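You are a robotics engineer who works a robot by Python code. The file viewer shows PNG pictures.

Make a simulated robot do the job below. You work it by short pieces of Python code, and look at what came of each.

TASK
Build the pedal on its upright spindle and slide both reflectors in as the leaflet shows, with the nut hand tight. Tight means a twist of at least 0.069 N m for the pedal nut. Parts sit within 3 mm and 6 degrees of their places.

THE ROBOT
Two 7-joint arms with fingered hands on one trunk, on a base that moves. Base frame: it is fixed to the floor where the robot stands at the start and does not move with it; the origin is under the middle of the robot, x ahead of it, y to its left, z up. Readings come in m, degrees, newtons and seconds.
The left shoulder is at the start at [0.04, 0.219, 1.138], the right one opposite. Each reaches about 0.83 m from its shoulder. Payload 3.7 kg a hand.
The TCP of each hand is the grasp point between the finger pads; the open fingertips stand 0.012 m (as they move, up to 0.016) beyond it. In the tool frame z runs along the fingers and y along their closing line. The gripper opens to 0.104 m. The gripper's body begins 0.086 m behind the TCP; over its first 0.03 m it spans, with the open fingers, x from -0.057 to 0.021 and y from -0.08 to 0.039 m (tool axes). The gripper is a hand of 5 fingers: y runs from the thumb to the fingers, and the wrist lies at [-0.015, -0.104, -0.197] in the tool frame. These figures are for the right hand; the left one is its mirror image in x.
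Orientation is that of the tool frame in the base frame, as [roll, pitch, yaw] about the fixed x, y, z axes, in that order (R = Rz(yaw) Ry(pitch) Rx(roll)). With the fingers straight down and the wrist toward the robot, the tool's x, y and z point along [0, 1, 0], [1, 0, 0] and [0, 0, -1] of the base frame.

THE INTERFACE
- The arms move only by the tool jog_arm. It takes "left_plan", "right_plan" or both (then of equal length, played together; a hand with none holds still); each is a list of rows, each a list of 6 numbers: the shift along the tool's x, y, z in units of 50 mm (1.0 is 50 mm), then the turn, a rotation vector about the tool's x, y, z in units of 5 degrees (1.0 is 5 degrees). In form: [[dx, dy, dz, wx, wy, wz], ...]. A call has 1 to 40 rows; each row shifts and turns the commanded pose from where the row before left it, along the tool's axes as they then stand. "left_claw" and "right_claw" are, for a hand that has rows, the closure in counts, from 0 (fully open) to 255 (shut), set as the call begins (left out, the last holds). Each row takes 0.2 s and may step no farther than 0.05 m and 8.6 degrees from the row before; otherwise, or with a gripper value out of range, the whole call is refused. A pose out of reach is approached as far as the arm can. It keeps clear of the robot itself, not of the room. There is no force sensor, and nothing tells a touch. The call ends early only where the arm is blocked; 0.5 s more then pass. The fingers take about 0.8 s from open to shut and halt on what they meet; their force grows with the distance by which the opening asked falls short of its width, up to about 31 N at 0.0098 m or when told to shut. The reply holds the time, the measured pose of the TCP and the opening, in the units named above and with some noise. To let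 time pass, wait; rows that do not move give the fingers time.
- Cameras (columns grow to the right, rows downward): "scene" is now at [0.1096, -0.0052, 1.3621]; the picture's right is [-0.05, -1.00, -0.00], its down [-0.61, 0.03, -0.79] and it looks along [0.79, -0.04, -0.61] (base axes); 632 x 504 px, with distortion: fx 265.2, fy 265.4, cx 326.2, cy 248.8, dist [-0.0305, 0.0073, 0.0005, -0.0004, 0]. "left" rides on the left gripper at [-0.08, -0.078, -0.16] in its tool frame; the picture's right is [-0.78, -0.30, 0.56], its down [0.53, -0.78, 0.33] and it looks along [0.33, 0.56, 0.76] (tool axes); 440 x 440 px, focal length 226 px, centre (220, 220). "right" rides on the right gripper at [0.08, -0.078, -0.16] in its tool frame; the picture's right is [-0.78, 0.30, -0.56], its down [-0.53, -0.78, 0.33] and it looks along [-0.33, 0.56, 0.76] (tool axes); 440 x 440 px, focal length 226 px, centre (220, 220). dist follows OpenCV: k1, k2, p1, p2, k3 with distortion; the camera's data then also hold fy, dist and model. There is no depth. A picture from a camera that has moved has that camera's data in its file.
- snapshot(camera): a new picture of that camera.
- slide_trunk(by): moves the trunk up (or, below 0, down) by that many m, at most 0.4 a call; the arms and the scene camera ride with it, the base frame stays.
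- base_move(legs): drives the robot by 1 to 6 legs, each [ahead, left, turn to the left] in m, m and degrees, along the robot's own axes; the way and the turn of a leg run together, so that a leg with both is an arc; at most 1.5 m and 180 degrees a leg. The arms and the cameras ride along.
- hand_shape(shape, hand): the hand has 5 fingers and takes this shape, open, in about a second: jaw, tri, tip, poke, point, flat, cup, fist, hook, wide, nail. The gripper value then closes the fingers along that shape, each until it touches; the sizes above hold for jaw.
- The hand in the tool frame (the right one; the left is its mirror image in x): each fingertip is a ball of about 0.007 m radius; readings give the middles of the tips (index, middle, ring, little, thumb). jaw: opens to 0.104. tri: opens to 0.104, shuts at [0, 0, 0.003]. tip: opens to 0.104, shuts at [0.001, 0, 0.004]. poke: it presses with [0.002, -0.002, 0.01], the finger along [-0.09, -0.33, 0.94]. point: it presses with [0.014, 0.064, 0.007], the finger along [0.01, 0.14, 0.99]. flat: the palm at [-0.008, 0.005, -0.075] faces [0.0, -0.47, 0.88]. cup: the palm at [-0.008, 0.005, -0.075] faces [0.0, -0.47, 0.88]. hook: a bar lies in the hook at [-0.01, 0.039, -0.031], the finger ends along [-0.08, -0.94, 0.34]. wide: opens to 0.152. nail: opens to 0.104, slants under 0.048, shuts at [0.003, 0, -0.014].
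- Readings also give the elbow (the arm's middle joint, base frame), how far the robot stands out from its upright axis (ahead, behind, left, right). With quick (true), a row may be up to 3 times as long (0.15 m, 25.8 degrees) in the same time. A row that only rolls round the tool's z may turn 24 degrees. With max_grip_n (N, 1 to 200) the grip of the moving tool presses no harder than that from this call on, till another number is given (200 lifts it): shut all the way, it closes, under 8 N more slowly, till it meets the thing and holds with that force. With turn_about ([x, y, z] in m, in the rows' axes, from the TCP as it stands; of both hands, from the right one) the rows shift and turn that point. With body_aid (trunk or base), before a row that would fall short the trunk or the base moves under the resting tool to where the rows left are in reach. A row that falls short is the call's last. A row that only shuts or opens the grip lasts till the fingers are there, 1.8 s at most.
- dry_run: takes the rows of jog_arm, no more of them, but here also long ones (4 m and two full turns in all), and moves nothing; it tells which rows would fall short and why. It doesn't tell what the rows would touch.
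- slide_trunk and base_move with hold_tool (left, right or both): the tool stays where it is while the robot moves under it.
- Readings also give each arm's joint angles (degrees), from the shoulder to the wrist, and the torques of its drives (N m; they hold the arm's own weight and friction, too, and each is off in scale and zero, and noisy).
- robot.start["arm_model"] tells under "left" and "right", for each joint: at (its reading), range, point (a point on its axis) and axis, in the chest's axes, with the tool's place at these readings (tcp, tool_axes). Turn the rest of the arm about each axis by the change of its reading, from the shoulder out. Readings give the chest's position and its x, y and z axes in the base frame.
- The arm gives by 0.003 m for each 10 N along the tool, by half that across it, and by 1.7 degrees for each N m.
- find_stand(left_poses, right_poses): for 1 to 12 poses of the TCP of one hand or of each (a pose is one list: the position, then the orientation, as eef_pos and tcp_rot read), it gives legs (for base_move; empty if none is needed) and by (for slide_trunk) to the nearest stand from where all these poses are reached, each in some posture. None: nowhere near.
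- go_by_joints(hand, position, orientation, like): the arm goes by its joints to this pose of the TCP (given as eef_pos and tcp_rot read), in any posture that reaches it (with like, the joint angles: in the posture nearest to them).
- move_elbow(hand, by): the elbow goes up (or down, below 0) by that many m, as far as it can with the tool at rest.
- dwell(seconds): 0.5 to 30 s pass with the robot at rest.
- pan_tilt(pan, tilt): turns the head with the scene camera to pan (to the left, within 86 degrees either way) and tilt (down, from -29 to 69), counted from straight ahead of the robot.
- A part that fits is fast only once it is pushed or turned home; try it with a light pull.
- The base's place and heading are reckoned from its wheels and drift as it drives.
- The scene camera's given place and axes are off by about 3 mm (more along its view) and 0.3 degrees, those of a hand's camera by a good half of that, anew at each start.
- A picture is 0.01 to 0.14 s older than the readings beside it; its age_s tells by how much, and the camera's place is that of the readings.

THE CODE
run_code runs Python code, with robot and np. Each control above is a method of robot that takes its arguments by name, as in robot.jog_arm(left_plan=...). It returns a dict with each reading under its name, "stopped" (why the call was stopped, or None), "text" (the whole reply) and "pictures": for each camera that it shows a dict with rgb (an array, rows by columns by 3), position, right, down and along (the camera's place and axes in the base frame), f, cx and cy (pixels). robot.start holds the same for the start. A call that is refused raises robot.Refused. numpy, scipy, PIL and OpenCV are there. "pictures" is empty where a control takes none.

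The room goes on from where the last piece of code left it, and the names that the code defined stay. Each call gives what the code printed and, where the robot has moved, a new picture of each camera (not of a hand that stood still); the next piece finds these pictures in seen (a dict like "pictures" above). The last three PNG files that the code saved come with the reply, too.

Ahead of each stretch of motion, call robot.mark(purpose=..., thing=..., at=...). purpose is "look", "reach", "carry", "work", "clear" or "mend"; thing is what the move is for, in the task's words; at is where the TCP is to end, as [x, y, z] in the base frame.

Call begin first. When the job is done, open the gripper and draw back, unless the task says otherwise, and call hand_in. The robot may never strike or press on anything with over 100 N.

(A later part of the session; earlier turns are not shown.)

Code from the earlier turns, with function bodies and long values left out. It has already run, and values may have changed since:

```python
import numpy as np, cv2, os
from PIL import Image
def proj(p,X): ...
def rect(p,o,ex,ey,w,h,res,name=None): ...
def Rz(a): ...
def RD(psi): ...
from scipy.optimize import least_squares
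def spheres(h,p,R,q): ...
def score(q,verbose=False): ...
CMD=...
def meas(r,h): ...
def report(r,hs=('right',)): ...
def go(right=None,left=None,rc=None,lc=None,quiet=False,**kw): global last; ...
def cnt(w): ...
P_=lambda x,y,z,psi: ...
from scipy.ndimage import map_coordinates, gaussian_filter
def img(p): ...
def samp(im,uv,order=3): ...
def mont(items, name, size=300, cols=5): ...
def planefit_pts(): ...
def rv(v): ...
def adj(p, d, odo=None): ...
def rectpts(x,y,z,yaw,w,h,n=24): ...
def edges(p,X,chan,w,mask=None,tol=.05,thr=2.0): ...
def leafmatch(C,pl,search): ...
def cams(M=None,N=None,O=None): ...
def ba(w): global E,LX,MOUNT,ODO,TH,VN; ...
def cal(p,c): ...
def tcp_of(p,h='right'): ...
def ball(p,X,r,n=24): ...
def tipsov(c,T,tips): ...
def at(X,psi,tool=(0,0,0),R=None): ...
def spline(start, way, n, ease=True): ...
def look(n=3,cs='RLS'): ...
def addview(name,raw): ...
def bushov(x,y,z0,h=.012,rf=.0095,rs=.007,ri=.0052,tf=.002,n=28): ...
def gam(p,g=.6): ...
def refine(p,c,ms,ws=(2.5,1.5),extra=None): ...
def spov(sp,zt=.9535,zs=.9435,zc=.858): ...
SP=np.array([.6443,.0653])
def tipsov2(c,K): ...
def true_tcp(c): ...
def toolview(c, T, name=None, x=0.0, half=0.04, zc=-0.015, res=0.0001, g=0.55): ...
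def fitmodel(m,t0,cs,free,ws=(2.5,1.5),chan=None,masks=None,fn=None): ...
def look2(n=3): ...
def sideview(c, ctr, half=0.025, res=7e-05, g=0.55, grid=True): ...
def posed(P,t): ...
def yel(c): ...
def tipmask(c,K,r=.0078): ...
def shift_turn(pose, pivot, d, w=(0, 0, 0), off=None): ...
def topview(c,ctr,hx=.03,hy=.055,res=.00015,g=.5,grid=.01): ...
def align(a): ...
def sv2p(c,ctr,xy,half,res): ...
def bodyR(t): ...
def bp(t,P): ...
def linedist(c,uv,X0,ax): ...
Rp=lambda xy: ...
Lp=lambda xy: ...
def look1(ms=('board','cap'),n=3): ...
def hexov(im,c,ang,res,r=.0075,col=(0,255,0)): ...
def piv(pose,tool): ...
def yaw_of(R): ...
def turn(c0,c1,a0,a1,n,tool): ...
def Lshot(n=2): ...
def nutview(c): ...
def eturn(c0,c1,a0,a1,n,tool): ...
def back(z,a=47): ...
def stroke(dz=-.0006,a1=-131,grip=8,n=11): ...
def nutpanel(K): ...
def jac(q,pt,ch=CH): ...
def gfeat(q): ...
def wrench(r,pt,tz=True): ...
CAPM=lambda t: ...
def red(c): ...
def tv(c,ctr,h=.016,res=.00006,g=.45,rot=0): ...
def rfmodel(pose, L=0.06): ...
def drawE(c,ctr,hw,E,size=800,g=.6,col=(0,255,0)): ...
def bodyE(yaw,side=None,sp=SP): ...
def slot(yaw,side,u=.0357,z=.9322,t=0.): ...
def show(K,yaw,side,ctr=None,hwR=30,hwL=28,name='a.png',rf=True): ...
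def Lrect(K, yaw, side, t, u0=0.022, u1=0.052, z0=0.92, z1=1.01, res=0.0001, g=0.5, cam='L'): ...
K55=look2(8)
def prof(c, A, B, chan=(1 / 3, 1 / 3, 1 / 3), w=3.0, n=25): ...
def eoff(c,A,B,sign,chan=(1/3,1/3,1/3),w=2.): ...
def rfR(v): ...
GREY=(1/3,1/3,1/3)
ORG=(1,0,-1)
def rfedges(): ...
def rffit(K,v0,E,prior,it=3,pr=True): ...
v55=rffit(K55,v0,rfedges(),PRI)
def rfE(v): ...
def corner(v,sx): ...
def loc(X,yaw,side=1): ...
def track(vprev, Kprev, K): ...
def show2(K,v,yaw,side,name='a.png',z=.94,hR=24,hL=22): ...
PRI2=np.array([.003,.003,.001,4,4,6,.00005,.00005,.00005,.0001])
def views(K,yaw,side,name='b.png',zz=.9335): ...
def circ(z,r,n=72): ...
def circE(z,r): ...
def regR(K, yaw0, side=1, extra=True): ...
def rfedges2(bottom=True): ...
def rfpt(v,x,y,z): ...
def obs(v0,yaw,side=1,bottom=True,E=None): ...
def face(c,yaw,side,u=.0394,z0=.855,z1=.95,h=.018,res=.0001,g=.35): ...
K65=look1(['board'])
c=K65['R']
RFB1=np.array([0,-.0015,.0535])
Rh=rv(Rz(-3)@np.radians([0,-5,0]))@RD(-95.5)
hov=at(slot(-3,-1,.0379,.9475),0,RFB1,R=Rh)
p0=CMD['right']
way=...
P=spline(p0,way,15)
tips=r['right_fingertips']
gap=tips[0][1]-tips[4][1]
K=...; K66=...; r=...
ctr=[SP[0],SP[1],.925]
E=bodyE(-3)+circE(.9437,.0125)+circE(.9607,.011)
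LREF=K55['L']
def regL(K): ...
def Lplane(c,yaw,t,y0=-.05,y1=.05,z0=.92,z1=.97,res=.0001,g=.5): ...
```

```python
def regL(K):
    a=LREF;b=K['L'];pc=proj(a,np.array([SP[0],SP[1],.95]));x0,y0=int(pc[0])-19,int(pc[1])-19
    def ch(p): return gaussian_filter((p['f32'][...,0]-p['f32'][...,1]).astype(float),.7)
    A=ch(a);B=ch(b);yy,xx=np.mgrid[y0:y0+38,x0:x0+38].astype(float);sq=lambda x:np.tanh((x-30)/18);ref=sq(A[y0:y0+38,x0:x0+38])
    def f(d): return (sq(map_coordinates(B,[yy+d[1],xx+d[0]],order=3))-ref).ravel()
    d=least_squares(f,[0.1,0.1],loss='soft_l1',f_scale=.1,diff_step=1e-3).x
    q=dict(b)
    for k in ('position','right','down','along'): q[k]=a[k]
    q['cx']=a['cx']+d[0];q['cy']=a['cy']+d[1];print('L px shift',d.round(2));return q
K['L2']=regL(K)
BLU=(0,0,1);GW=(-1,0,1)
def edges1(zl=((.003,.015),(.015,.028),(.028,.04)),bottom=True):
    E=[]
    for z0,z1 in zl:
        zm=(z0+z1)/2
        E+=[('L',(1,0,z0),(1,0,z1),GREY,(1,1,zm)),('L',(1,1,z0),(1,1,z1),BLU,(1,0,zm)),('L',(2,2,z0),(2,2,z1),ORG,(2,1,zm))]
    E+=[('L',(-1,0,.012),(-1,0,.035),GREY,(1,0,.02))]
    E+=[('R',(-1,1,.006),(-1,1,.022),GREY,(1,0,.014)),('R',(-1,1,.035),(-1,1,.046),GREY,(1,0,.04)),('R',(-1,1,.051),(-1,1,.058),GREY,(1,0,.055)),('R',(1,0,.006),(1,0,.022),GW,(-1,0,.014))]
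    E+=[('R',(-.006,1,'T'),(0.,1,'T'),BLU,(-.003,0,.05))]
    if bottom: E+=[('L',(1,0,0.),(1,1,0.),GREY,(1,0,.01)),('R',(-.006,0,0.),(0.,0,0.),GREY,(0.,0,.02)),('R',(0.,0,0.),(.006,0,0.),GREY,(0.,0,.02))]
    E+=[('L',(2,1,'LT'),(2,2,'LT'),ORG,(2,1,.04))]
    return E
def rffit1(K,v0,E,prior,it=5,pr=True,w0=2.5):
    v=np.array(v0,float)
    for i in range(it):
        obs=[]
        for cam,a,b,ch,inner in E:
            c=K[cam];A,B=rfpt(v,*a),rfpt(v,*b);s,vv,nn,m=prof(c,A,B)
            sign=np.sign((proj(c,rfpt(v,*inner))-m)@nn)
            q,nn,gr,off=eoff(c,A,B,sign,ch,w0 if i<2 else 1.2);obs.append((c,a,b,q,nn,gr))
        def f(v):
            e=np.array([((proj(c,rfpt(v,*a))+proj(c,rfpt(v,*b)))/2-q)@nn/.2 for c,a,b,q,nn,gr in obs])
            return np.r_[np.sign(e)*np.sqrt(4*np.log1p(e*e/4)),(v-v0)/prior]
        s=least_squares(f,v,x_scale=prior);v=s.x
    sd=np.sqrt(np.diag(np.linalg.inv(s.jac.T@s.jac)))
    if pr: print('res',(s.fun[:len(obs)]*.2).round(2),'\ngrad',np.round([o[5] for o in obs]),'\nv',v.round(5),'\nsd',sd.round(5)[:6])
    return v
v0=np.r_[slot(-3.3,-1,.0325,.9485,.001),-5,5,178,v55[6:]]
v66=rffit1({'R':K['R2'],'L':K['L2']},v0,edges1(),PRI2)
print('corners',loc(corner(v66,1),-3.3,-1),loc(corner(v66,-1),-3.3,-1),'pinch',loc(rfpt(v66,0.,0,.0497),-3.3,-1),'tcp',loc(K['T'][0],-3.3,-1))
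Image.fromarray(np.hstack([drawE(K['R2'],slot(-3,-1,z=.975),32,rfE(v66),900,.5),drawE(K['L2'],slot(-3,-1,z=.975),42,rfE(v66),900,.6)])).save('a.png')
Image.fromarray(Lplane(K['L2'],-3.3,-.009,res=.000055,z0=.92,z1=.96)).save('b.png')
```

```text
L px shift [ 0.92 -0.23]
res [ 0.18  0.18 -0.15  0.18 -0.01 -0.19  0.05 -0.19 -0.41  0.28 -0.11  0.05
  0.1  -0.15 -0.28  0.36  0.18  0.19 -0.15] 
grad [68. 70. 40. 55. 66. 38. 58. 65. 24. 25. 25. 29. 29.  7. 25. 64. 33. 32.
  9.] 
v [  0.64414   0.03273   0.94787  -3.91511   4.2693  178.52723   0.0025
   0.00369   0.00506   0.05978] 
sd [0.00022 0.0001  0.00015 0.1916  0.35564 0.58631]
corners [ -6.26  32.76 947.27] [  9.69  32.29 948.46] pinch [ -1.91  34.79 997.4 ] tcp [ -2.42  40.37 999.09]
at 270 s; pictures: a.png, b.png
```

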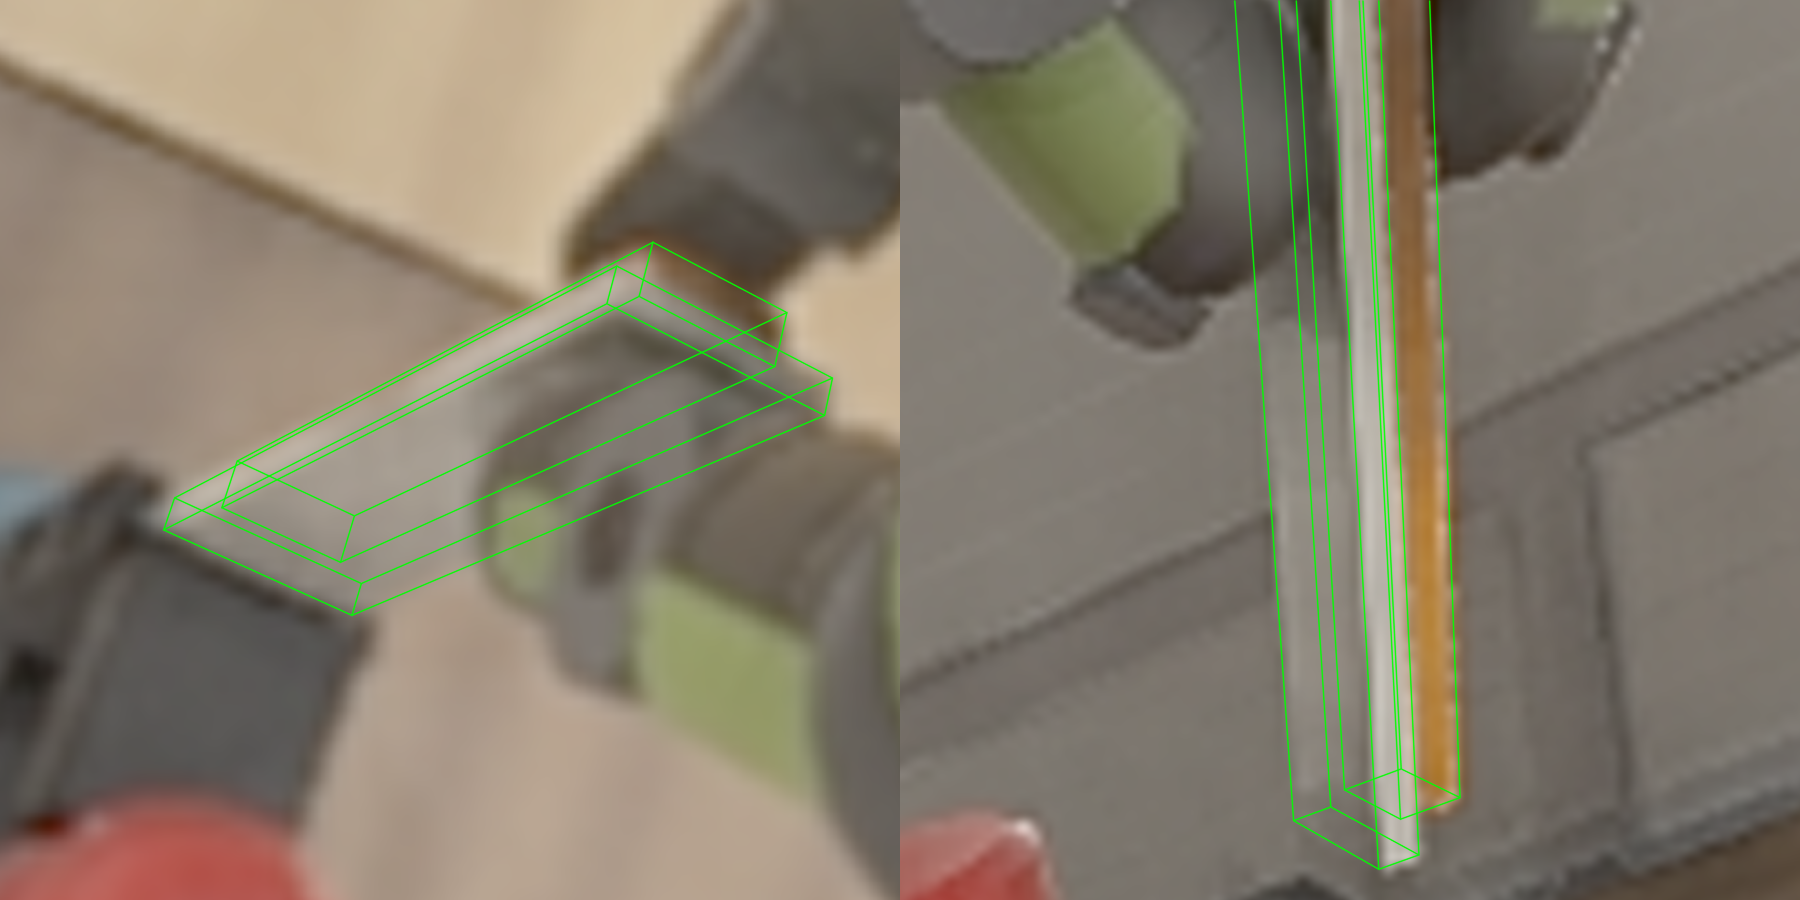

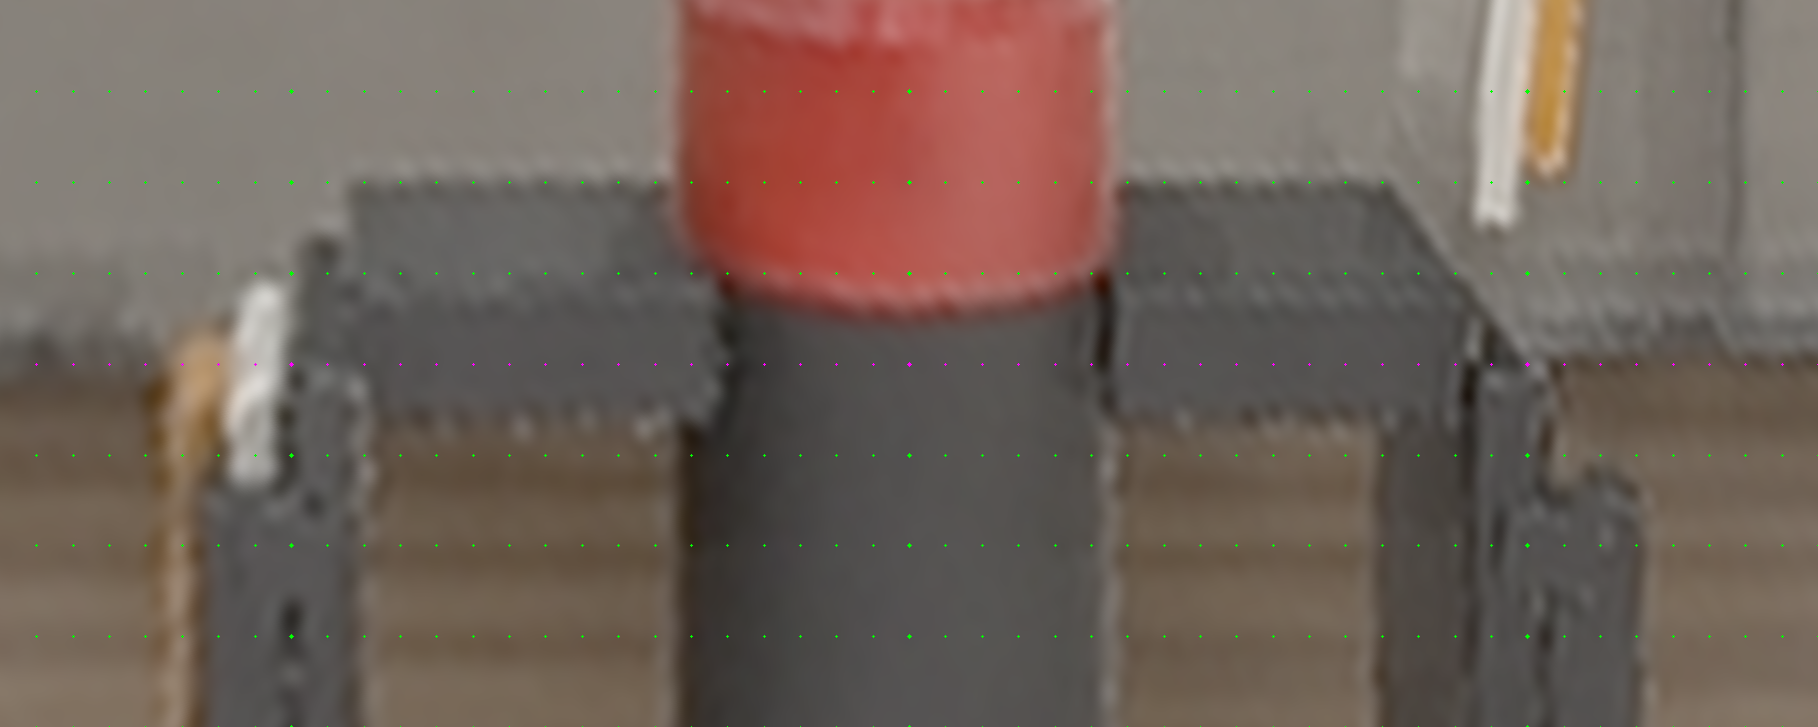

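```python
LREF=dict(K55['L']);LREF['position']=LREF['position']+[0,.0004,0]
K['L2']=regL(K)
YB=-3.4;Z=Rz(YB)
v66=rffit1({'R':K['R2'],'L':K['L2']},v66,edges1(),PRI2,pr=False,w0=1.5);K66['v']=v66
cn=corner(v66,1);print(v66[3:6],loc(cn,YB,-1),loc(corner(v66,-1),YB,-1))
robot.mark(purpose='work',thing='right reflector',at=[0.642,0.028,0.965])
p0=CMD['right'];off=np.array([.001,.0005,.0003])
now=loc(cn,YB,-1)
def dvec(t,u,z): return Z@np.array([t-now[0],-(u-now[1]),z-now[2]])/1000
steps=[((-6.6,34.6,946.8),(-1.2,-.7,-1)),((-6.9,36.6,945),(-2.6,-1.6,-2.1)),((-7,37.1,942),(-3.3,-2.1,-2.7)),((-7,36.8,938.5),(-3.4,-2.2,-2.8)),((-7,36.4,935.8),(-3.4,-2.2,-2.8))]
P=[shift_turn(p0,cn,dvec(*d),Z@np.array(w),off) for d,w in steps]
r=go(right=P);print(r['right_fingertips'][0],r['right_fingertips'][4],wrench(r,CMD['right'][0],False)[0])
def obs1(v0,yaw,E,n=6):
    K=look2(n);K['R2']=regR(K,yaw);K['L2']=regL(K)
    v=rffit1({'R':K['R2'],'L':K['L2']},v0,E,PRI2);K['v']=v
    print('corners',loc(corner(v,1),yaw,-1),loc(corner(v,-1),yaw,-1),'pinch',loc(rfpt(v,0.,0,.0497),yaw,-1))
    ctr=slot(yaw,-1,z=.955)
    Image.fromarray(np.vstack([np.hstack([drawE(K['R2'],ctr,30,e,750,.45),drawE(K['L2'],ctr,38,e,750,.5)]) for e in (rfE(v),[])])).save('a.png')
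    Image.fromarray(np.hstack([Lplane(K['L2'],yaw,-.009,y0=-.05,y1=-.02,res=.00005,z0=.92,z1=.97)[:1000],tv(K['R2'],slot(yaw,1,0,.9437),h=.045,res=.00009,g=.38,rot=yaw)[:1000]])).save('b.png')
    return K
v0=v66.copy();v0[:3]=slot(YB,-1,.0364,.9367,.001);v0[3:6]+=[3.4,2.2,-2.8]
E1=[e for e in edges1(((.008,.018),(.018,.029),(.029,.04)),False) if not(e[0]=='R' and e[1][2]==.006)]+[('R',(-1,1,.012),(-1,1,.026),GREY,(1,0,.02)),('L',(1,0,0.),(1,1,0.),GREY,(1,0,.01))]
K67=obs1(v0,YB,E1)
```

```text
L px shift [ 0.92 -0.23]
[ -3.66844   4.36779 178.18779] [ -5.89  32.57 947.22] [ 10.06  32.16 948.44]
right t 271.1 pos [0.6348 0.0267 0.9898] err mm [0.3 2.1 1. ] rot err [-0.13  0.01 -0.26] w 0.0004 q [112.8, 2.5, -117.2, 73.4, -79.6, 109.3, -18.9] tau [17.84, 1.4, 4.16, -0.18, -0.46, 0.62, -0.04]
[0.0014, 0.0056, 0.004] [-0.0003, -0.0096, 0.0032] [0.28357 0.33554 0.05196]
tcp [0.63348 0.02591 0.98972] minus cmd mm [-1.1  1.3  0.9] rot [ 0.02  0.12 -0.13]
refine R [-0.82 -0.66 -0.02] [ 0.04 -0.06  0.04] 38
refine L [0.3  0.28 0.2 ] [-0.03  0.01  0.01] 27
true tcp [0.63468 0.02541 0.98958] [0.1 0.8 0.8]
R shift mm [1.63 0.15 1.88] 76 dz 7.825862265131711e-05
L px shift [ 0.89 -0.18]
res [ 0.15  0.11 -0.    0.   -0.04 -0.06  0.   -0.05 -0.24  0.02  0.05 -0.04
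 -0.4   0.14  0.08 -0.11] 
grad [77. 70. 39. 62. 77. 35. 58. 68. 29. 14. 36. 27. 21.  9. 27. 52.] 
v [  0.64219   0.02869   0.93771  -0.53141   6.7269  175.17387   0.00245
   0.00362   0.00504   0.05982] 
sd [0.00028 0.00014 0.00013 0.24149 0.39611 0.48785]
corners [ -7.87  36.47 936.78] [  8.01  36.87 938.65] pinch [ -5.73  35.76 987.08]
at 271 s; pictures: scene, right, a.png, b.png
```

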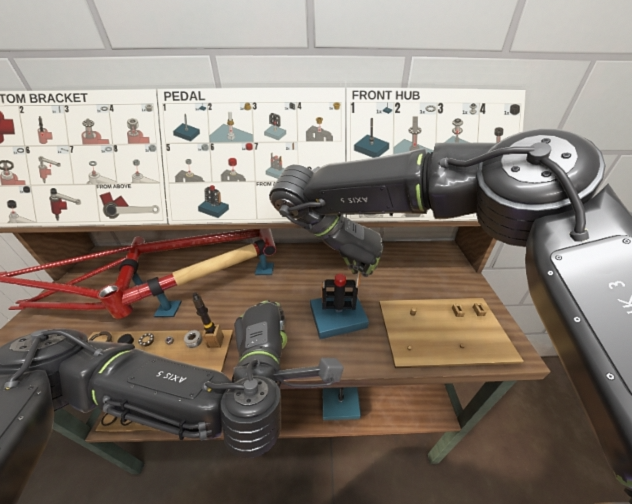

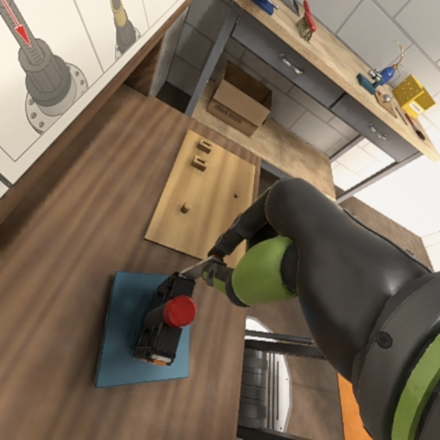

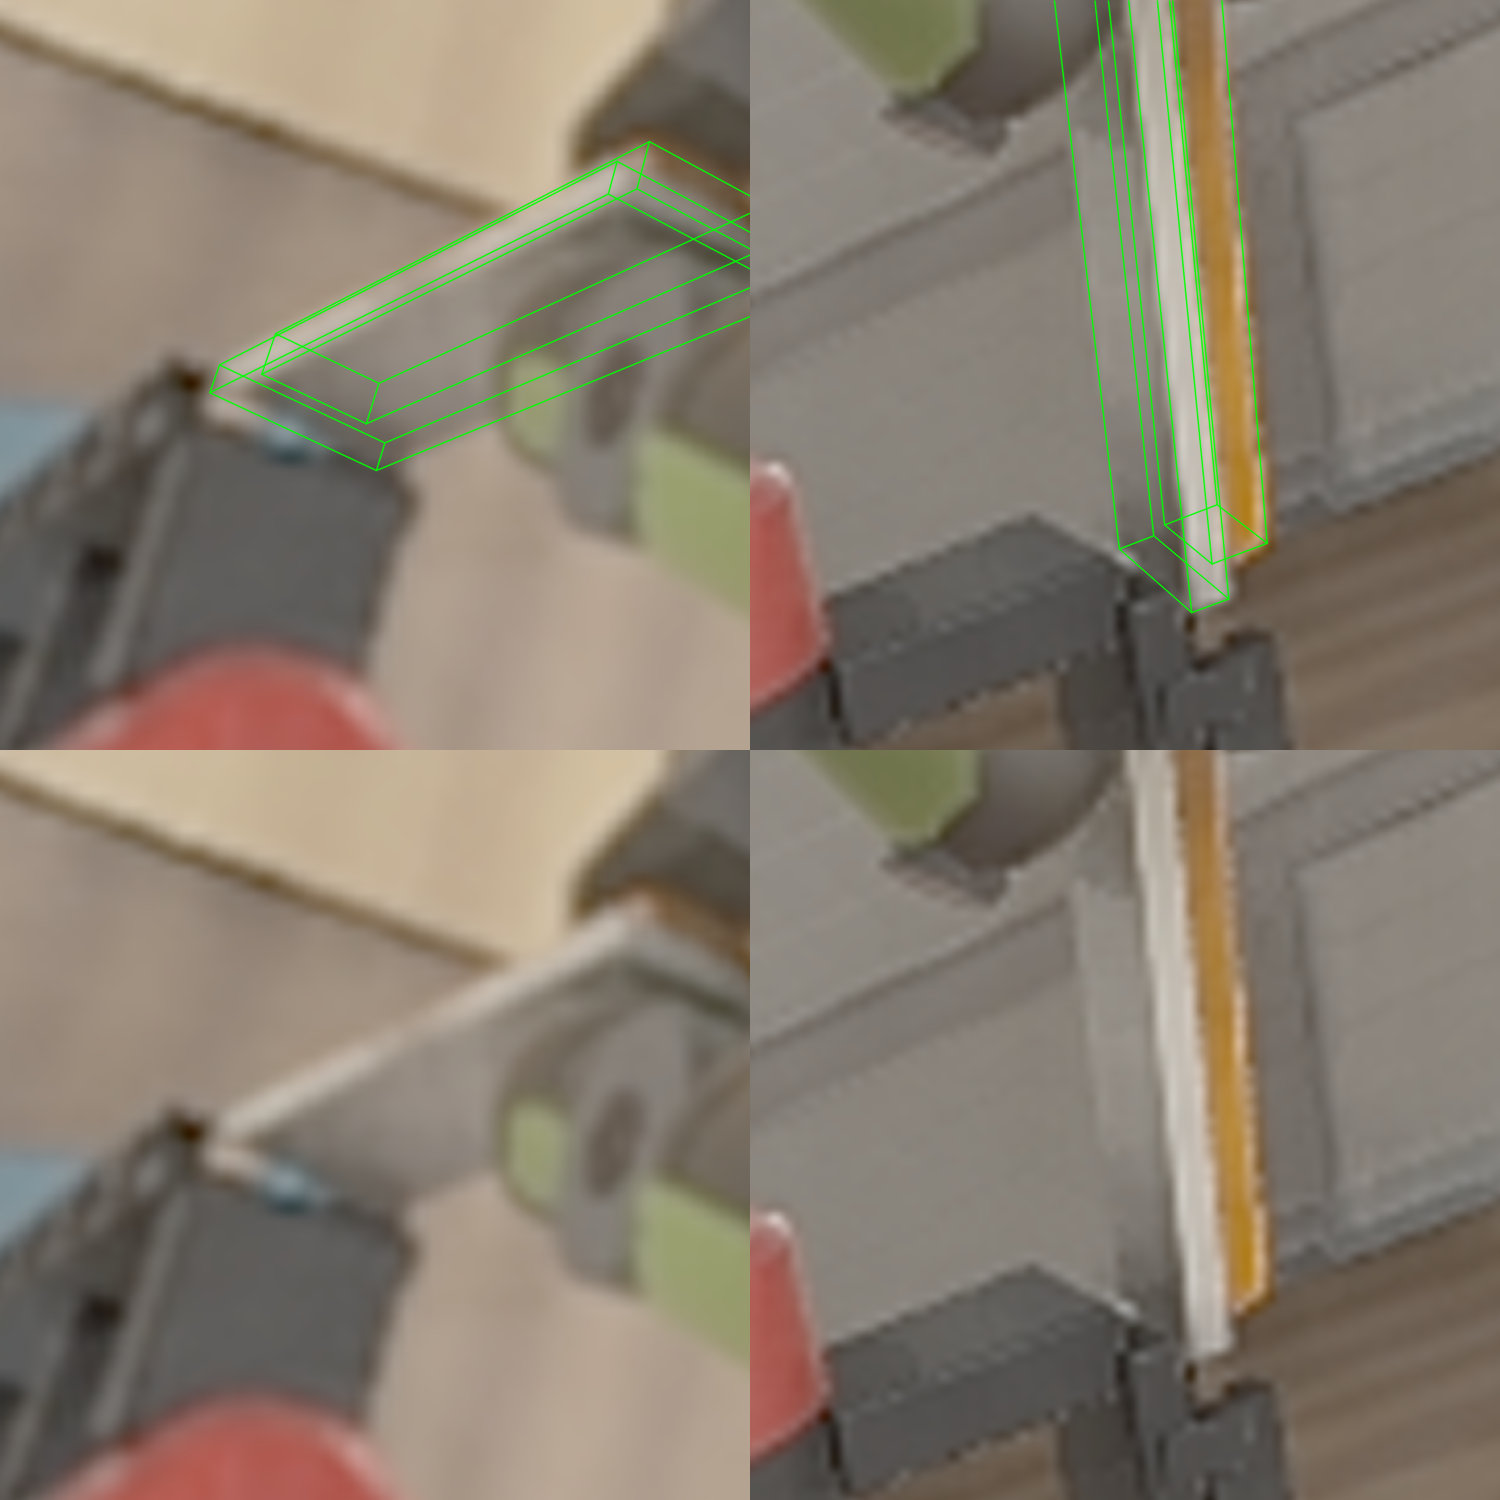

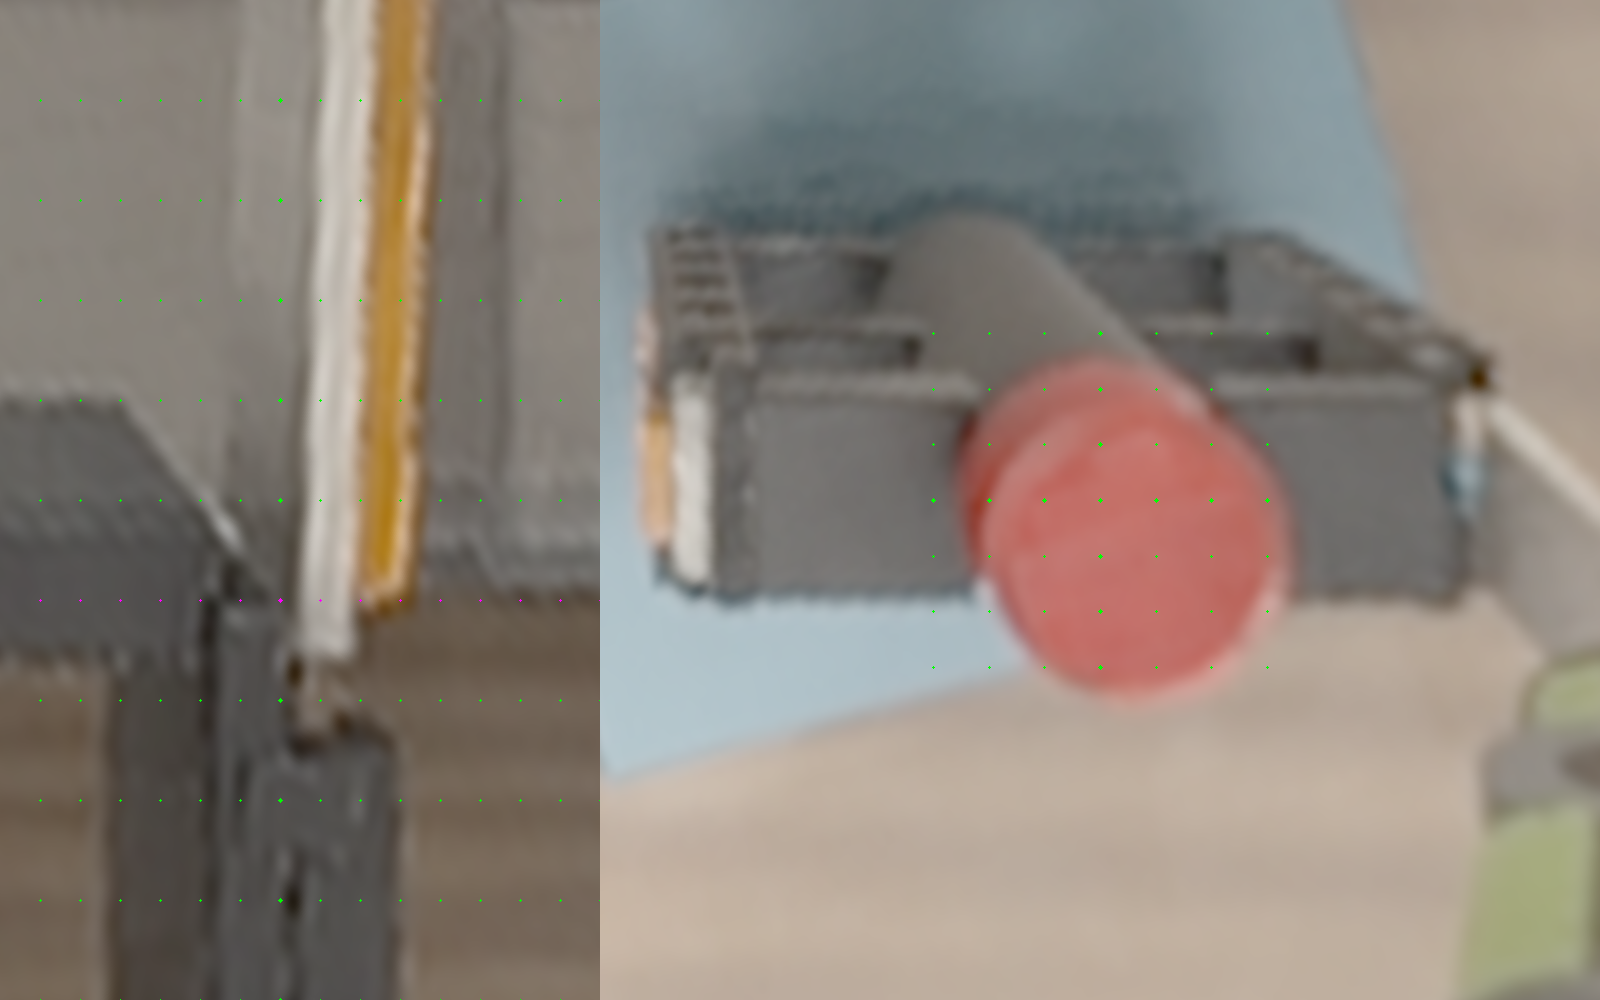

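```python
v=K67['v'];cn=corner(v,1);now=loc(cn,YB,-1);p0=CMD['right'];off=np.array([0,.001,.001])
steps=[((-7.5,36.0,935.9),(0,0,.3)),((-7.2,35.65,934.5),(0,0,.6))]
P=[shift_turn(p0,cn,dvec(*d),Z@np.array(w),off) for d,w in steps]
r=go(right=P);print(r['right_fingertips'][0],r['right_fingertips'][4],wrench(r,CMD['right'][0],False)[0])
v0=v.copy();v0[:3]+=dvec(*steps[-1][0])
K68=obs1(v0,YB,E1)
```

```text
right t 271.8 pos [0.6337 0.0264 0.9877] err mm [-1.6  1.   1.2] rot err [-0.11  0.21 -0.36] w 0.0004 q [112.6, 2.4, -117.3, 73.6, -80.0, 109.0, -19.1] tau [17.0, 1.47, 3.71, -0.31, -0.47, 0.61, -0.03]
[0.0014, 0.0056, 0.004] [-0.0003, -0.0096, 0.0032] [ 0.57867 -0.49962 -1.37715]
tcp [0.63406 0.02679 0.98744] minus cmd mm [-1.2  1.4  0.9] rot [ 0.01  0.04 -0.15]
refine R [-0.29 -0.62 -0.12] [ 0.03 -0.02  0.02] 27
refine L [0.29 0.3  0.18] [-0.03  0.01  0.01] 26
true tcp [0.6347  0.0263  0.98766] [-0.6  0.9  1.2]
R shift mm [ 1.24 -0.08  2.34] 76 dz 0.0002593626865048382
L px shift [ 0.86 -0.16]
res [ 0.02  0.07 -0.03  0.1   0.05 -0.1  -0.02 -0.07 -0.11  0.   -0.    0.05
 -0.53 -0.01 -0.05  0.1 ] 
grad [86. 80. 41. 67. 78. 35. 65. 78. 30.  8. 27. 21. 19. 10. 28. 50.] 
v [  0.64225   0.02934   0.93521  -0.5113    6.56903 175.67177   0.00244
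   0.0036    0.00503   0.05984] 
sd [0.00028 0.00014 0.00013 0.24392 0.38646 0.49443]
corners [ -7.86  35.89 934.29] [  8.03  36.15 936.12] pinch [ -5.59  35.15 984.59]
at 272 s; pictures: scene, a.png, b.png
```

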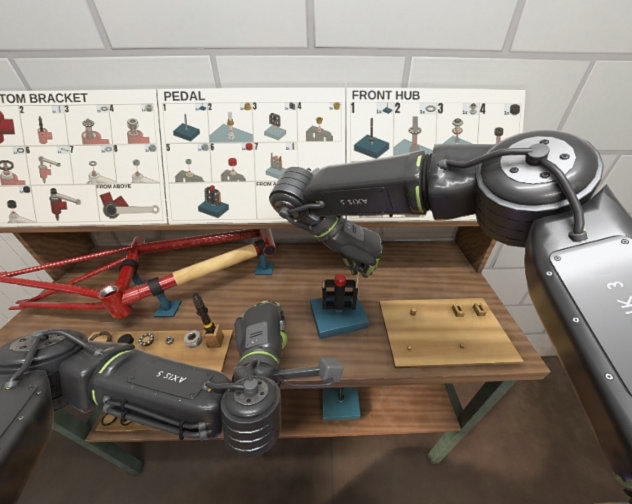

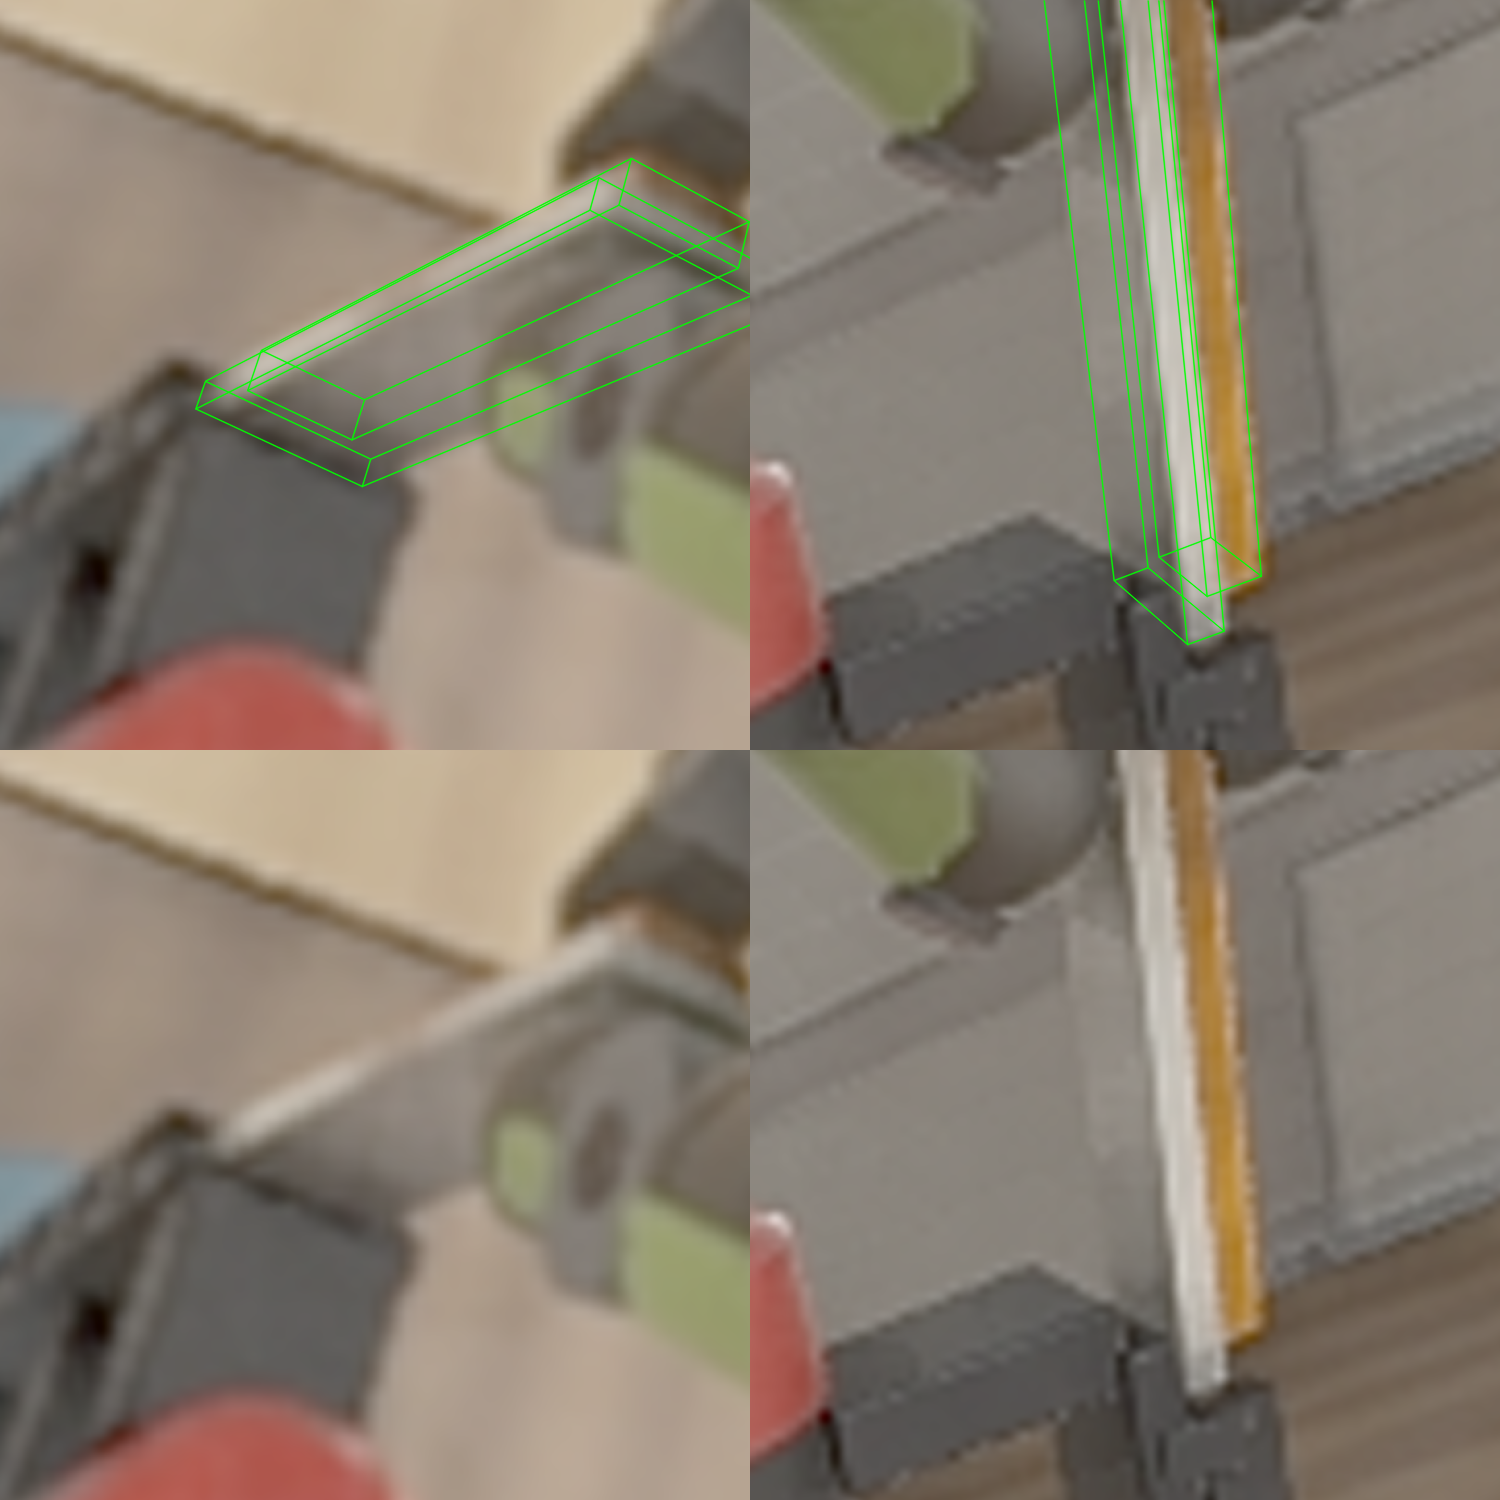

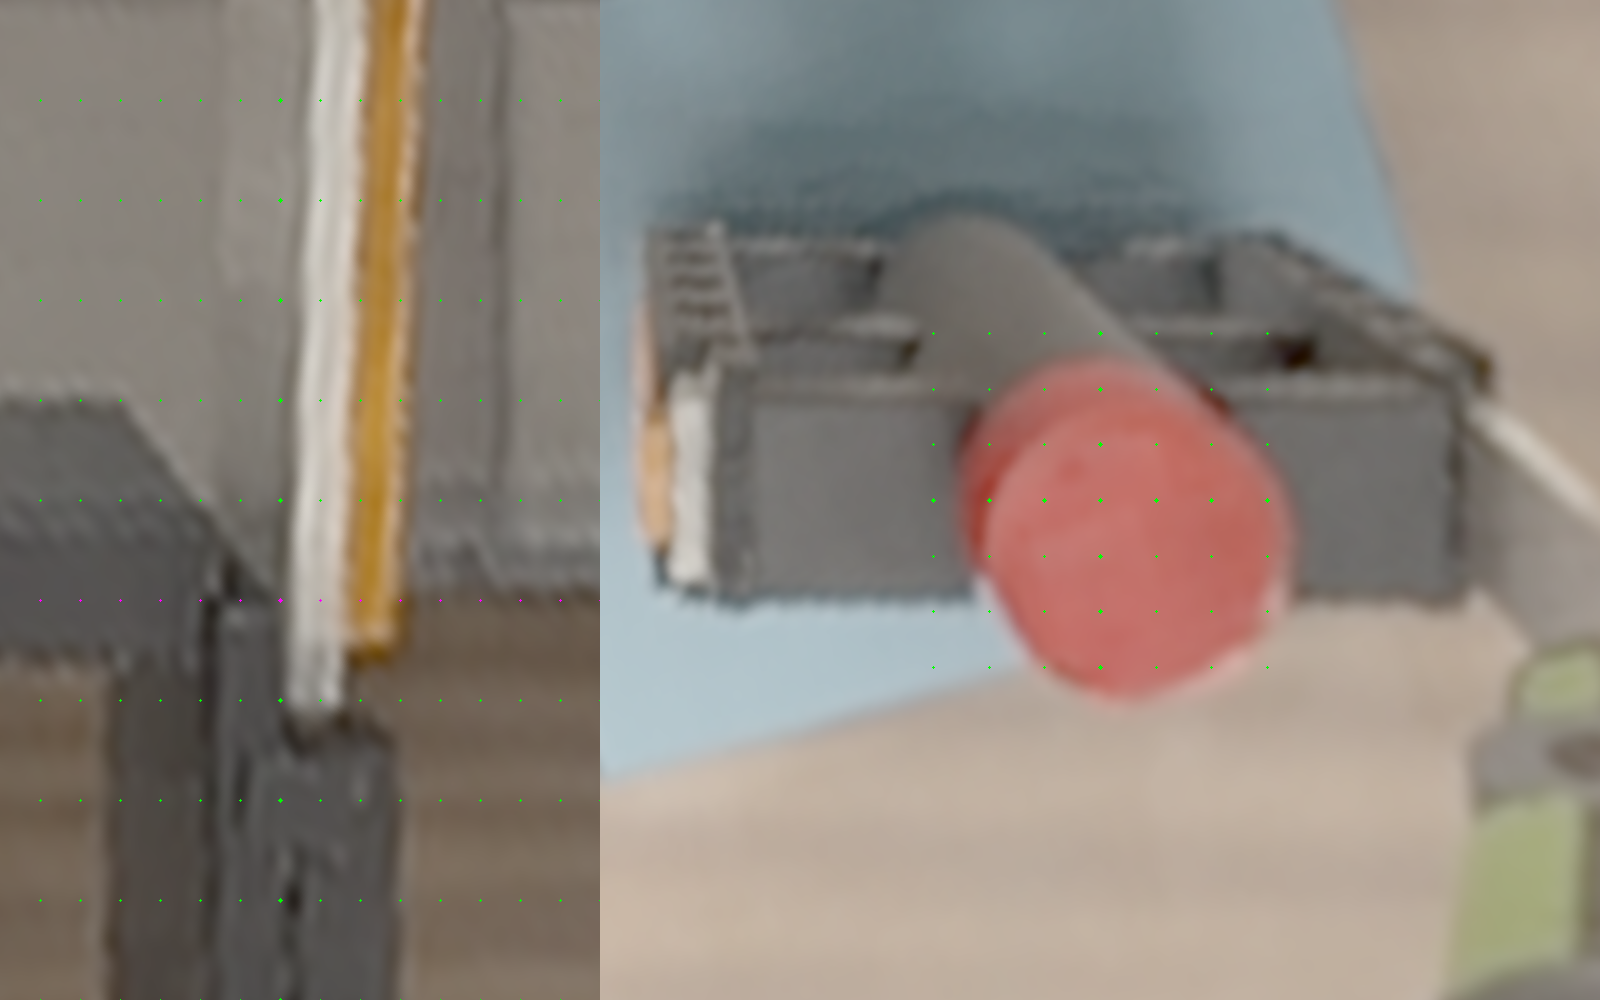

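```python
v=K68['v'];cn=corner(v,1);now=loc(cn,YB,-1);p0=CMD['right'];off=np.array([0,.001,.001])
steps=[((-7.5,35.45,933.2),(0,0,.1)),((-7.5,35.4,931.9),(0,0,.2)),((-8.2,35.4,931.3),(0,0,.2)),((-8.7,35.4,930.7),(0,.5,.2)),((-8.7,35.45,929.5),(0,2,.2)),((-8.7,35.55,927.8),(0,3.8,.2))]
P=[shift_turn(p0,cn,dvec(*d),Z@np.array(w),off) for d,w in steps]
r=go(right=P);print(r['right_fingertips'][0],r['right_fingertips'][4],wrench(r,CMD['right'][0],False)[0])
v0=v.copy();v0[:3]+=dvec(*steps[-1][0])-[0,0,.0005];v0[4]-=3.8
E2=[e for e in edges1(((.012,.021),(.021,.03),(.03,.04)),False) if not(e[0]=='R' and e[1][2]==.006)]+[('R',(-1,1,.016),(-1,1,.03),GREY,(1,0,.02))]
K69=obs1(v0,YB,E2)
```

```text
right t 273.3 pos [0.6382 0.0262 0.9803] err mm [0.2 0.6 0.5] rot err [-0.08  0.01 -0.07] w 0.0004 q [110.9, 1.4, -117.5, 69.5, -79.4, 110.1, -23.6] tau [17.71, 1.3, 3.79, -0.77, -0.51, 0.66, -0.08]
[0.0014, 0.0056, 0.004] [-0.0003, -0.0096, 0.0032] [ 0.39535 -0.18537 -0.44417]
tcp [0.63745 0.02636 0.98094] minus cmd mm [-0.6  0.7  1.1] rot [-0.19  0.01 -0.03]
refine R [-1.21 -0.83  0.43] [ 0.06 -0.07  0.05] 38
refine L [0.33 0.32 0.13] [-0.03  0.01  0.01] 26
true tcp [0.63894 0.02549 0.98026] [ 0.9 -0.1  0.4]
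R shift mm [0.79 0.34 1.52] 76 dz -0.0006443217163913939
L px shift [ 0.92 -0.21]
res [ 0.07 -0.04 -0.25  0.03  0.07 -0.21  0.14  0.09 -0.1   0.39  0.09 -0.04
  0.1  -0.06 -0.03] 
grad [78. 57. 38. 73. 78. 34. 71. 68. 30.  0. 33. 33. 22.  7. 18.] 
v [  0.641     0.02912   0.92885  -0.28072   2.65389 173.16677   0.0024
   0.00355   0.00501   0.05985] 
sd [0.00038 0.00018 0.00018 0.24022 0.50756 0.75878]
corners [ -9.12  35.83 928.48] [  6.83  36.79 929.22] pinch [ -3.39  35.22 978.5 ]
at 273 s; pictures: scene, right, a.png, b.png
```

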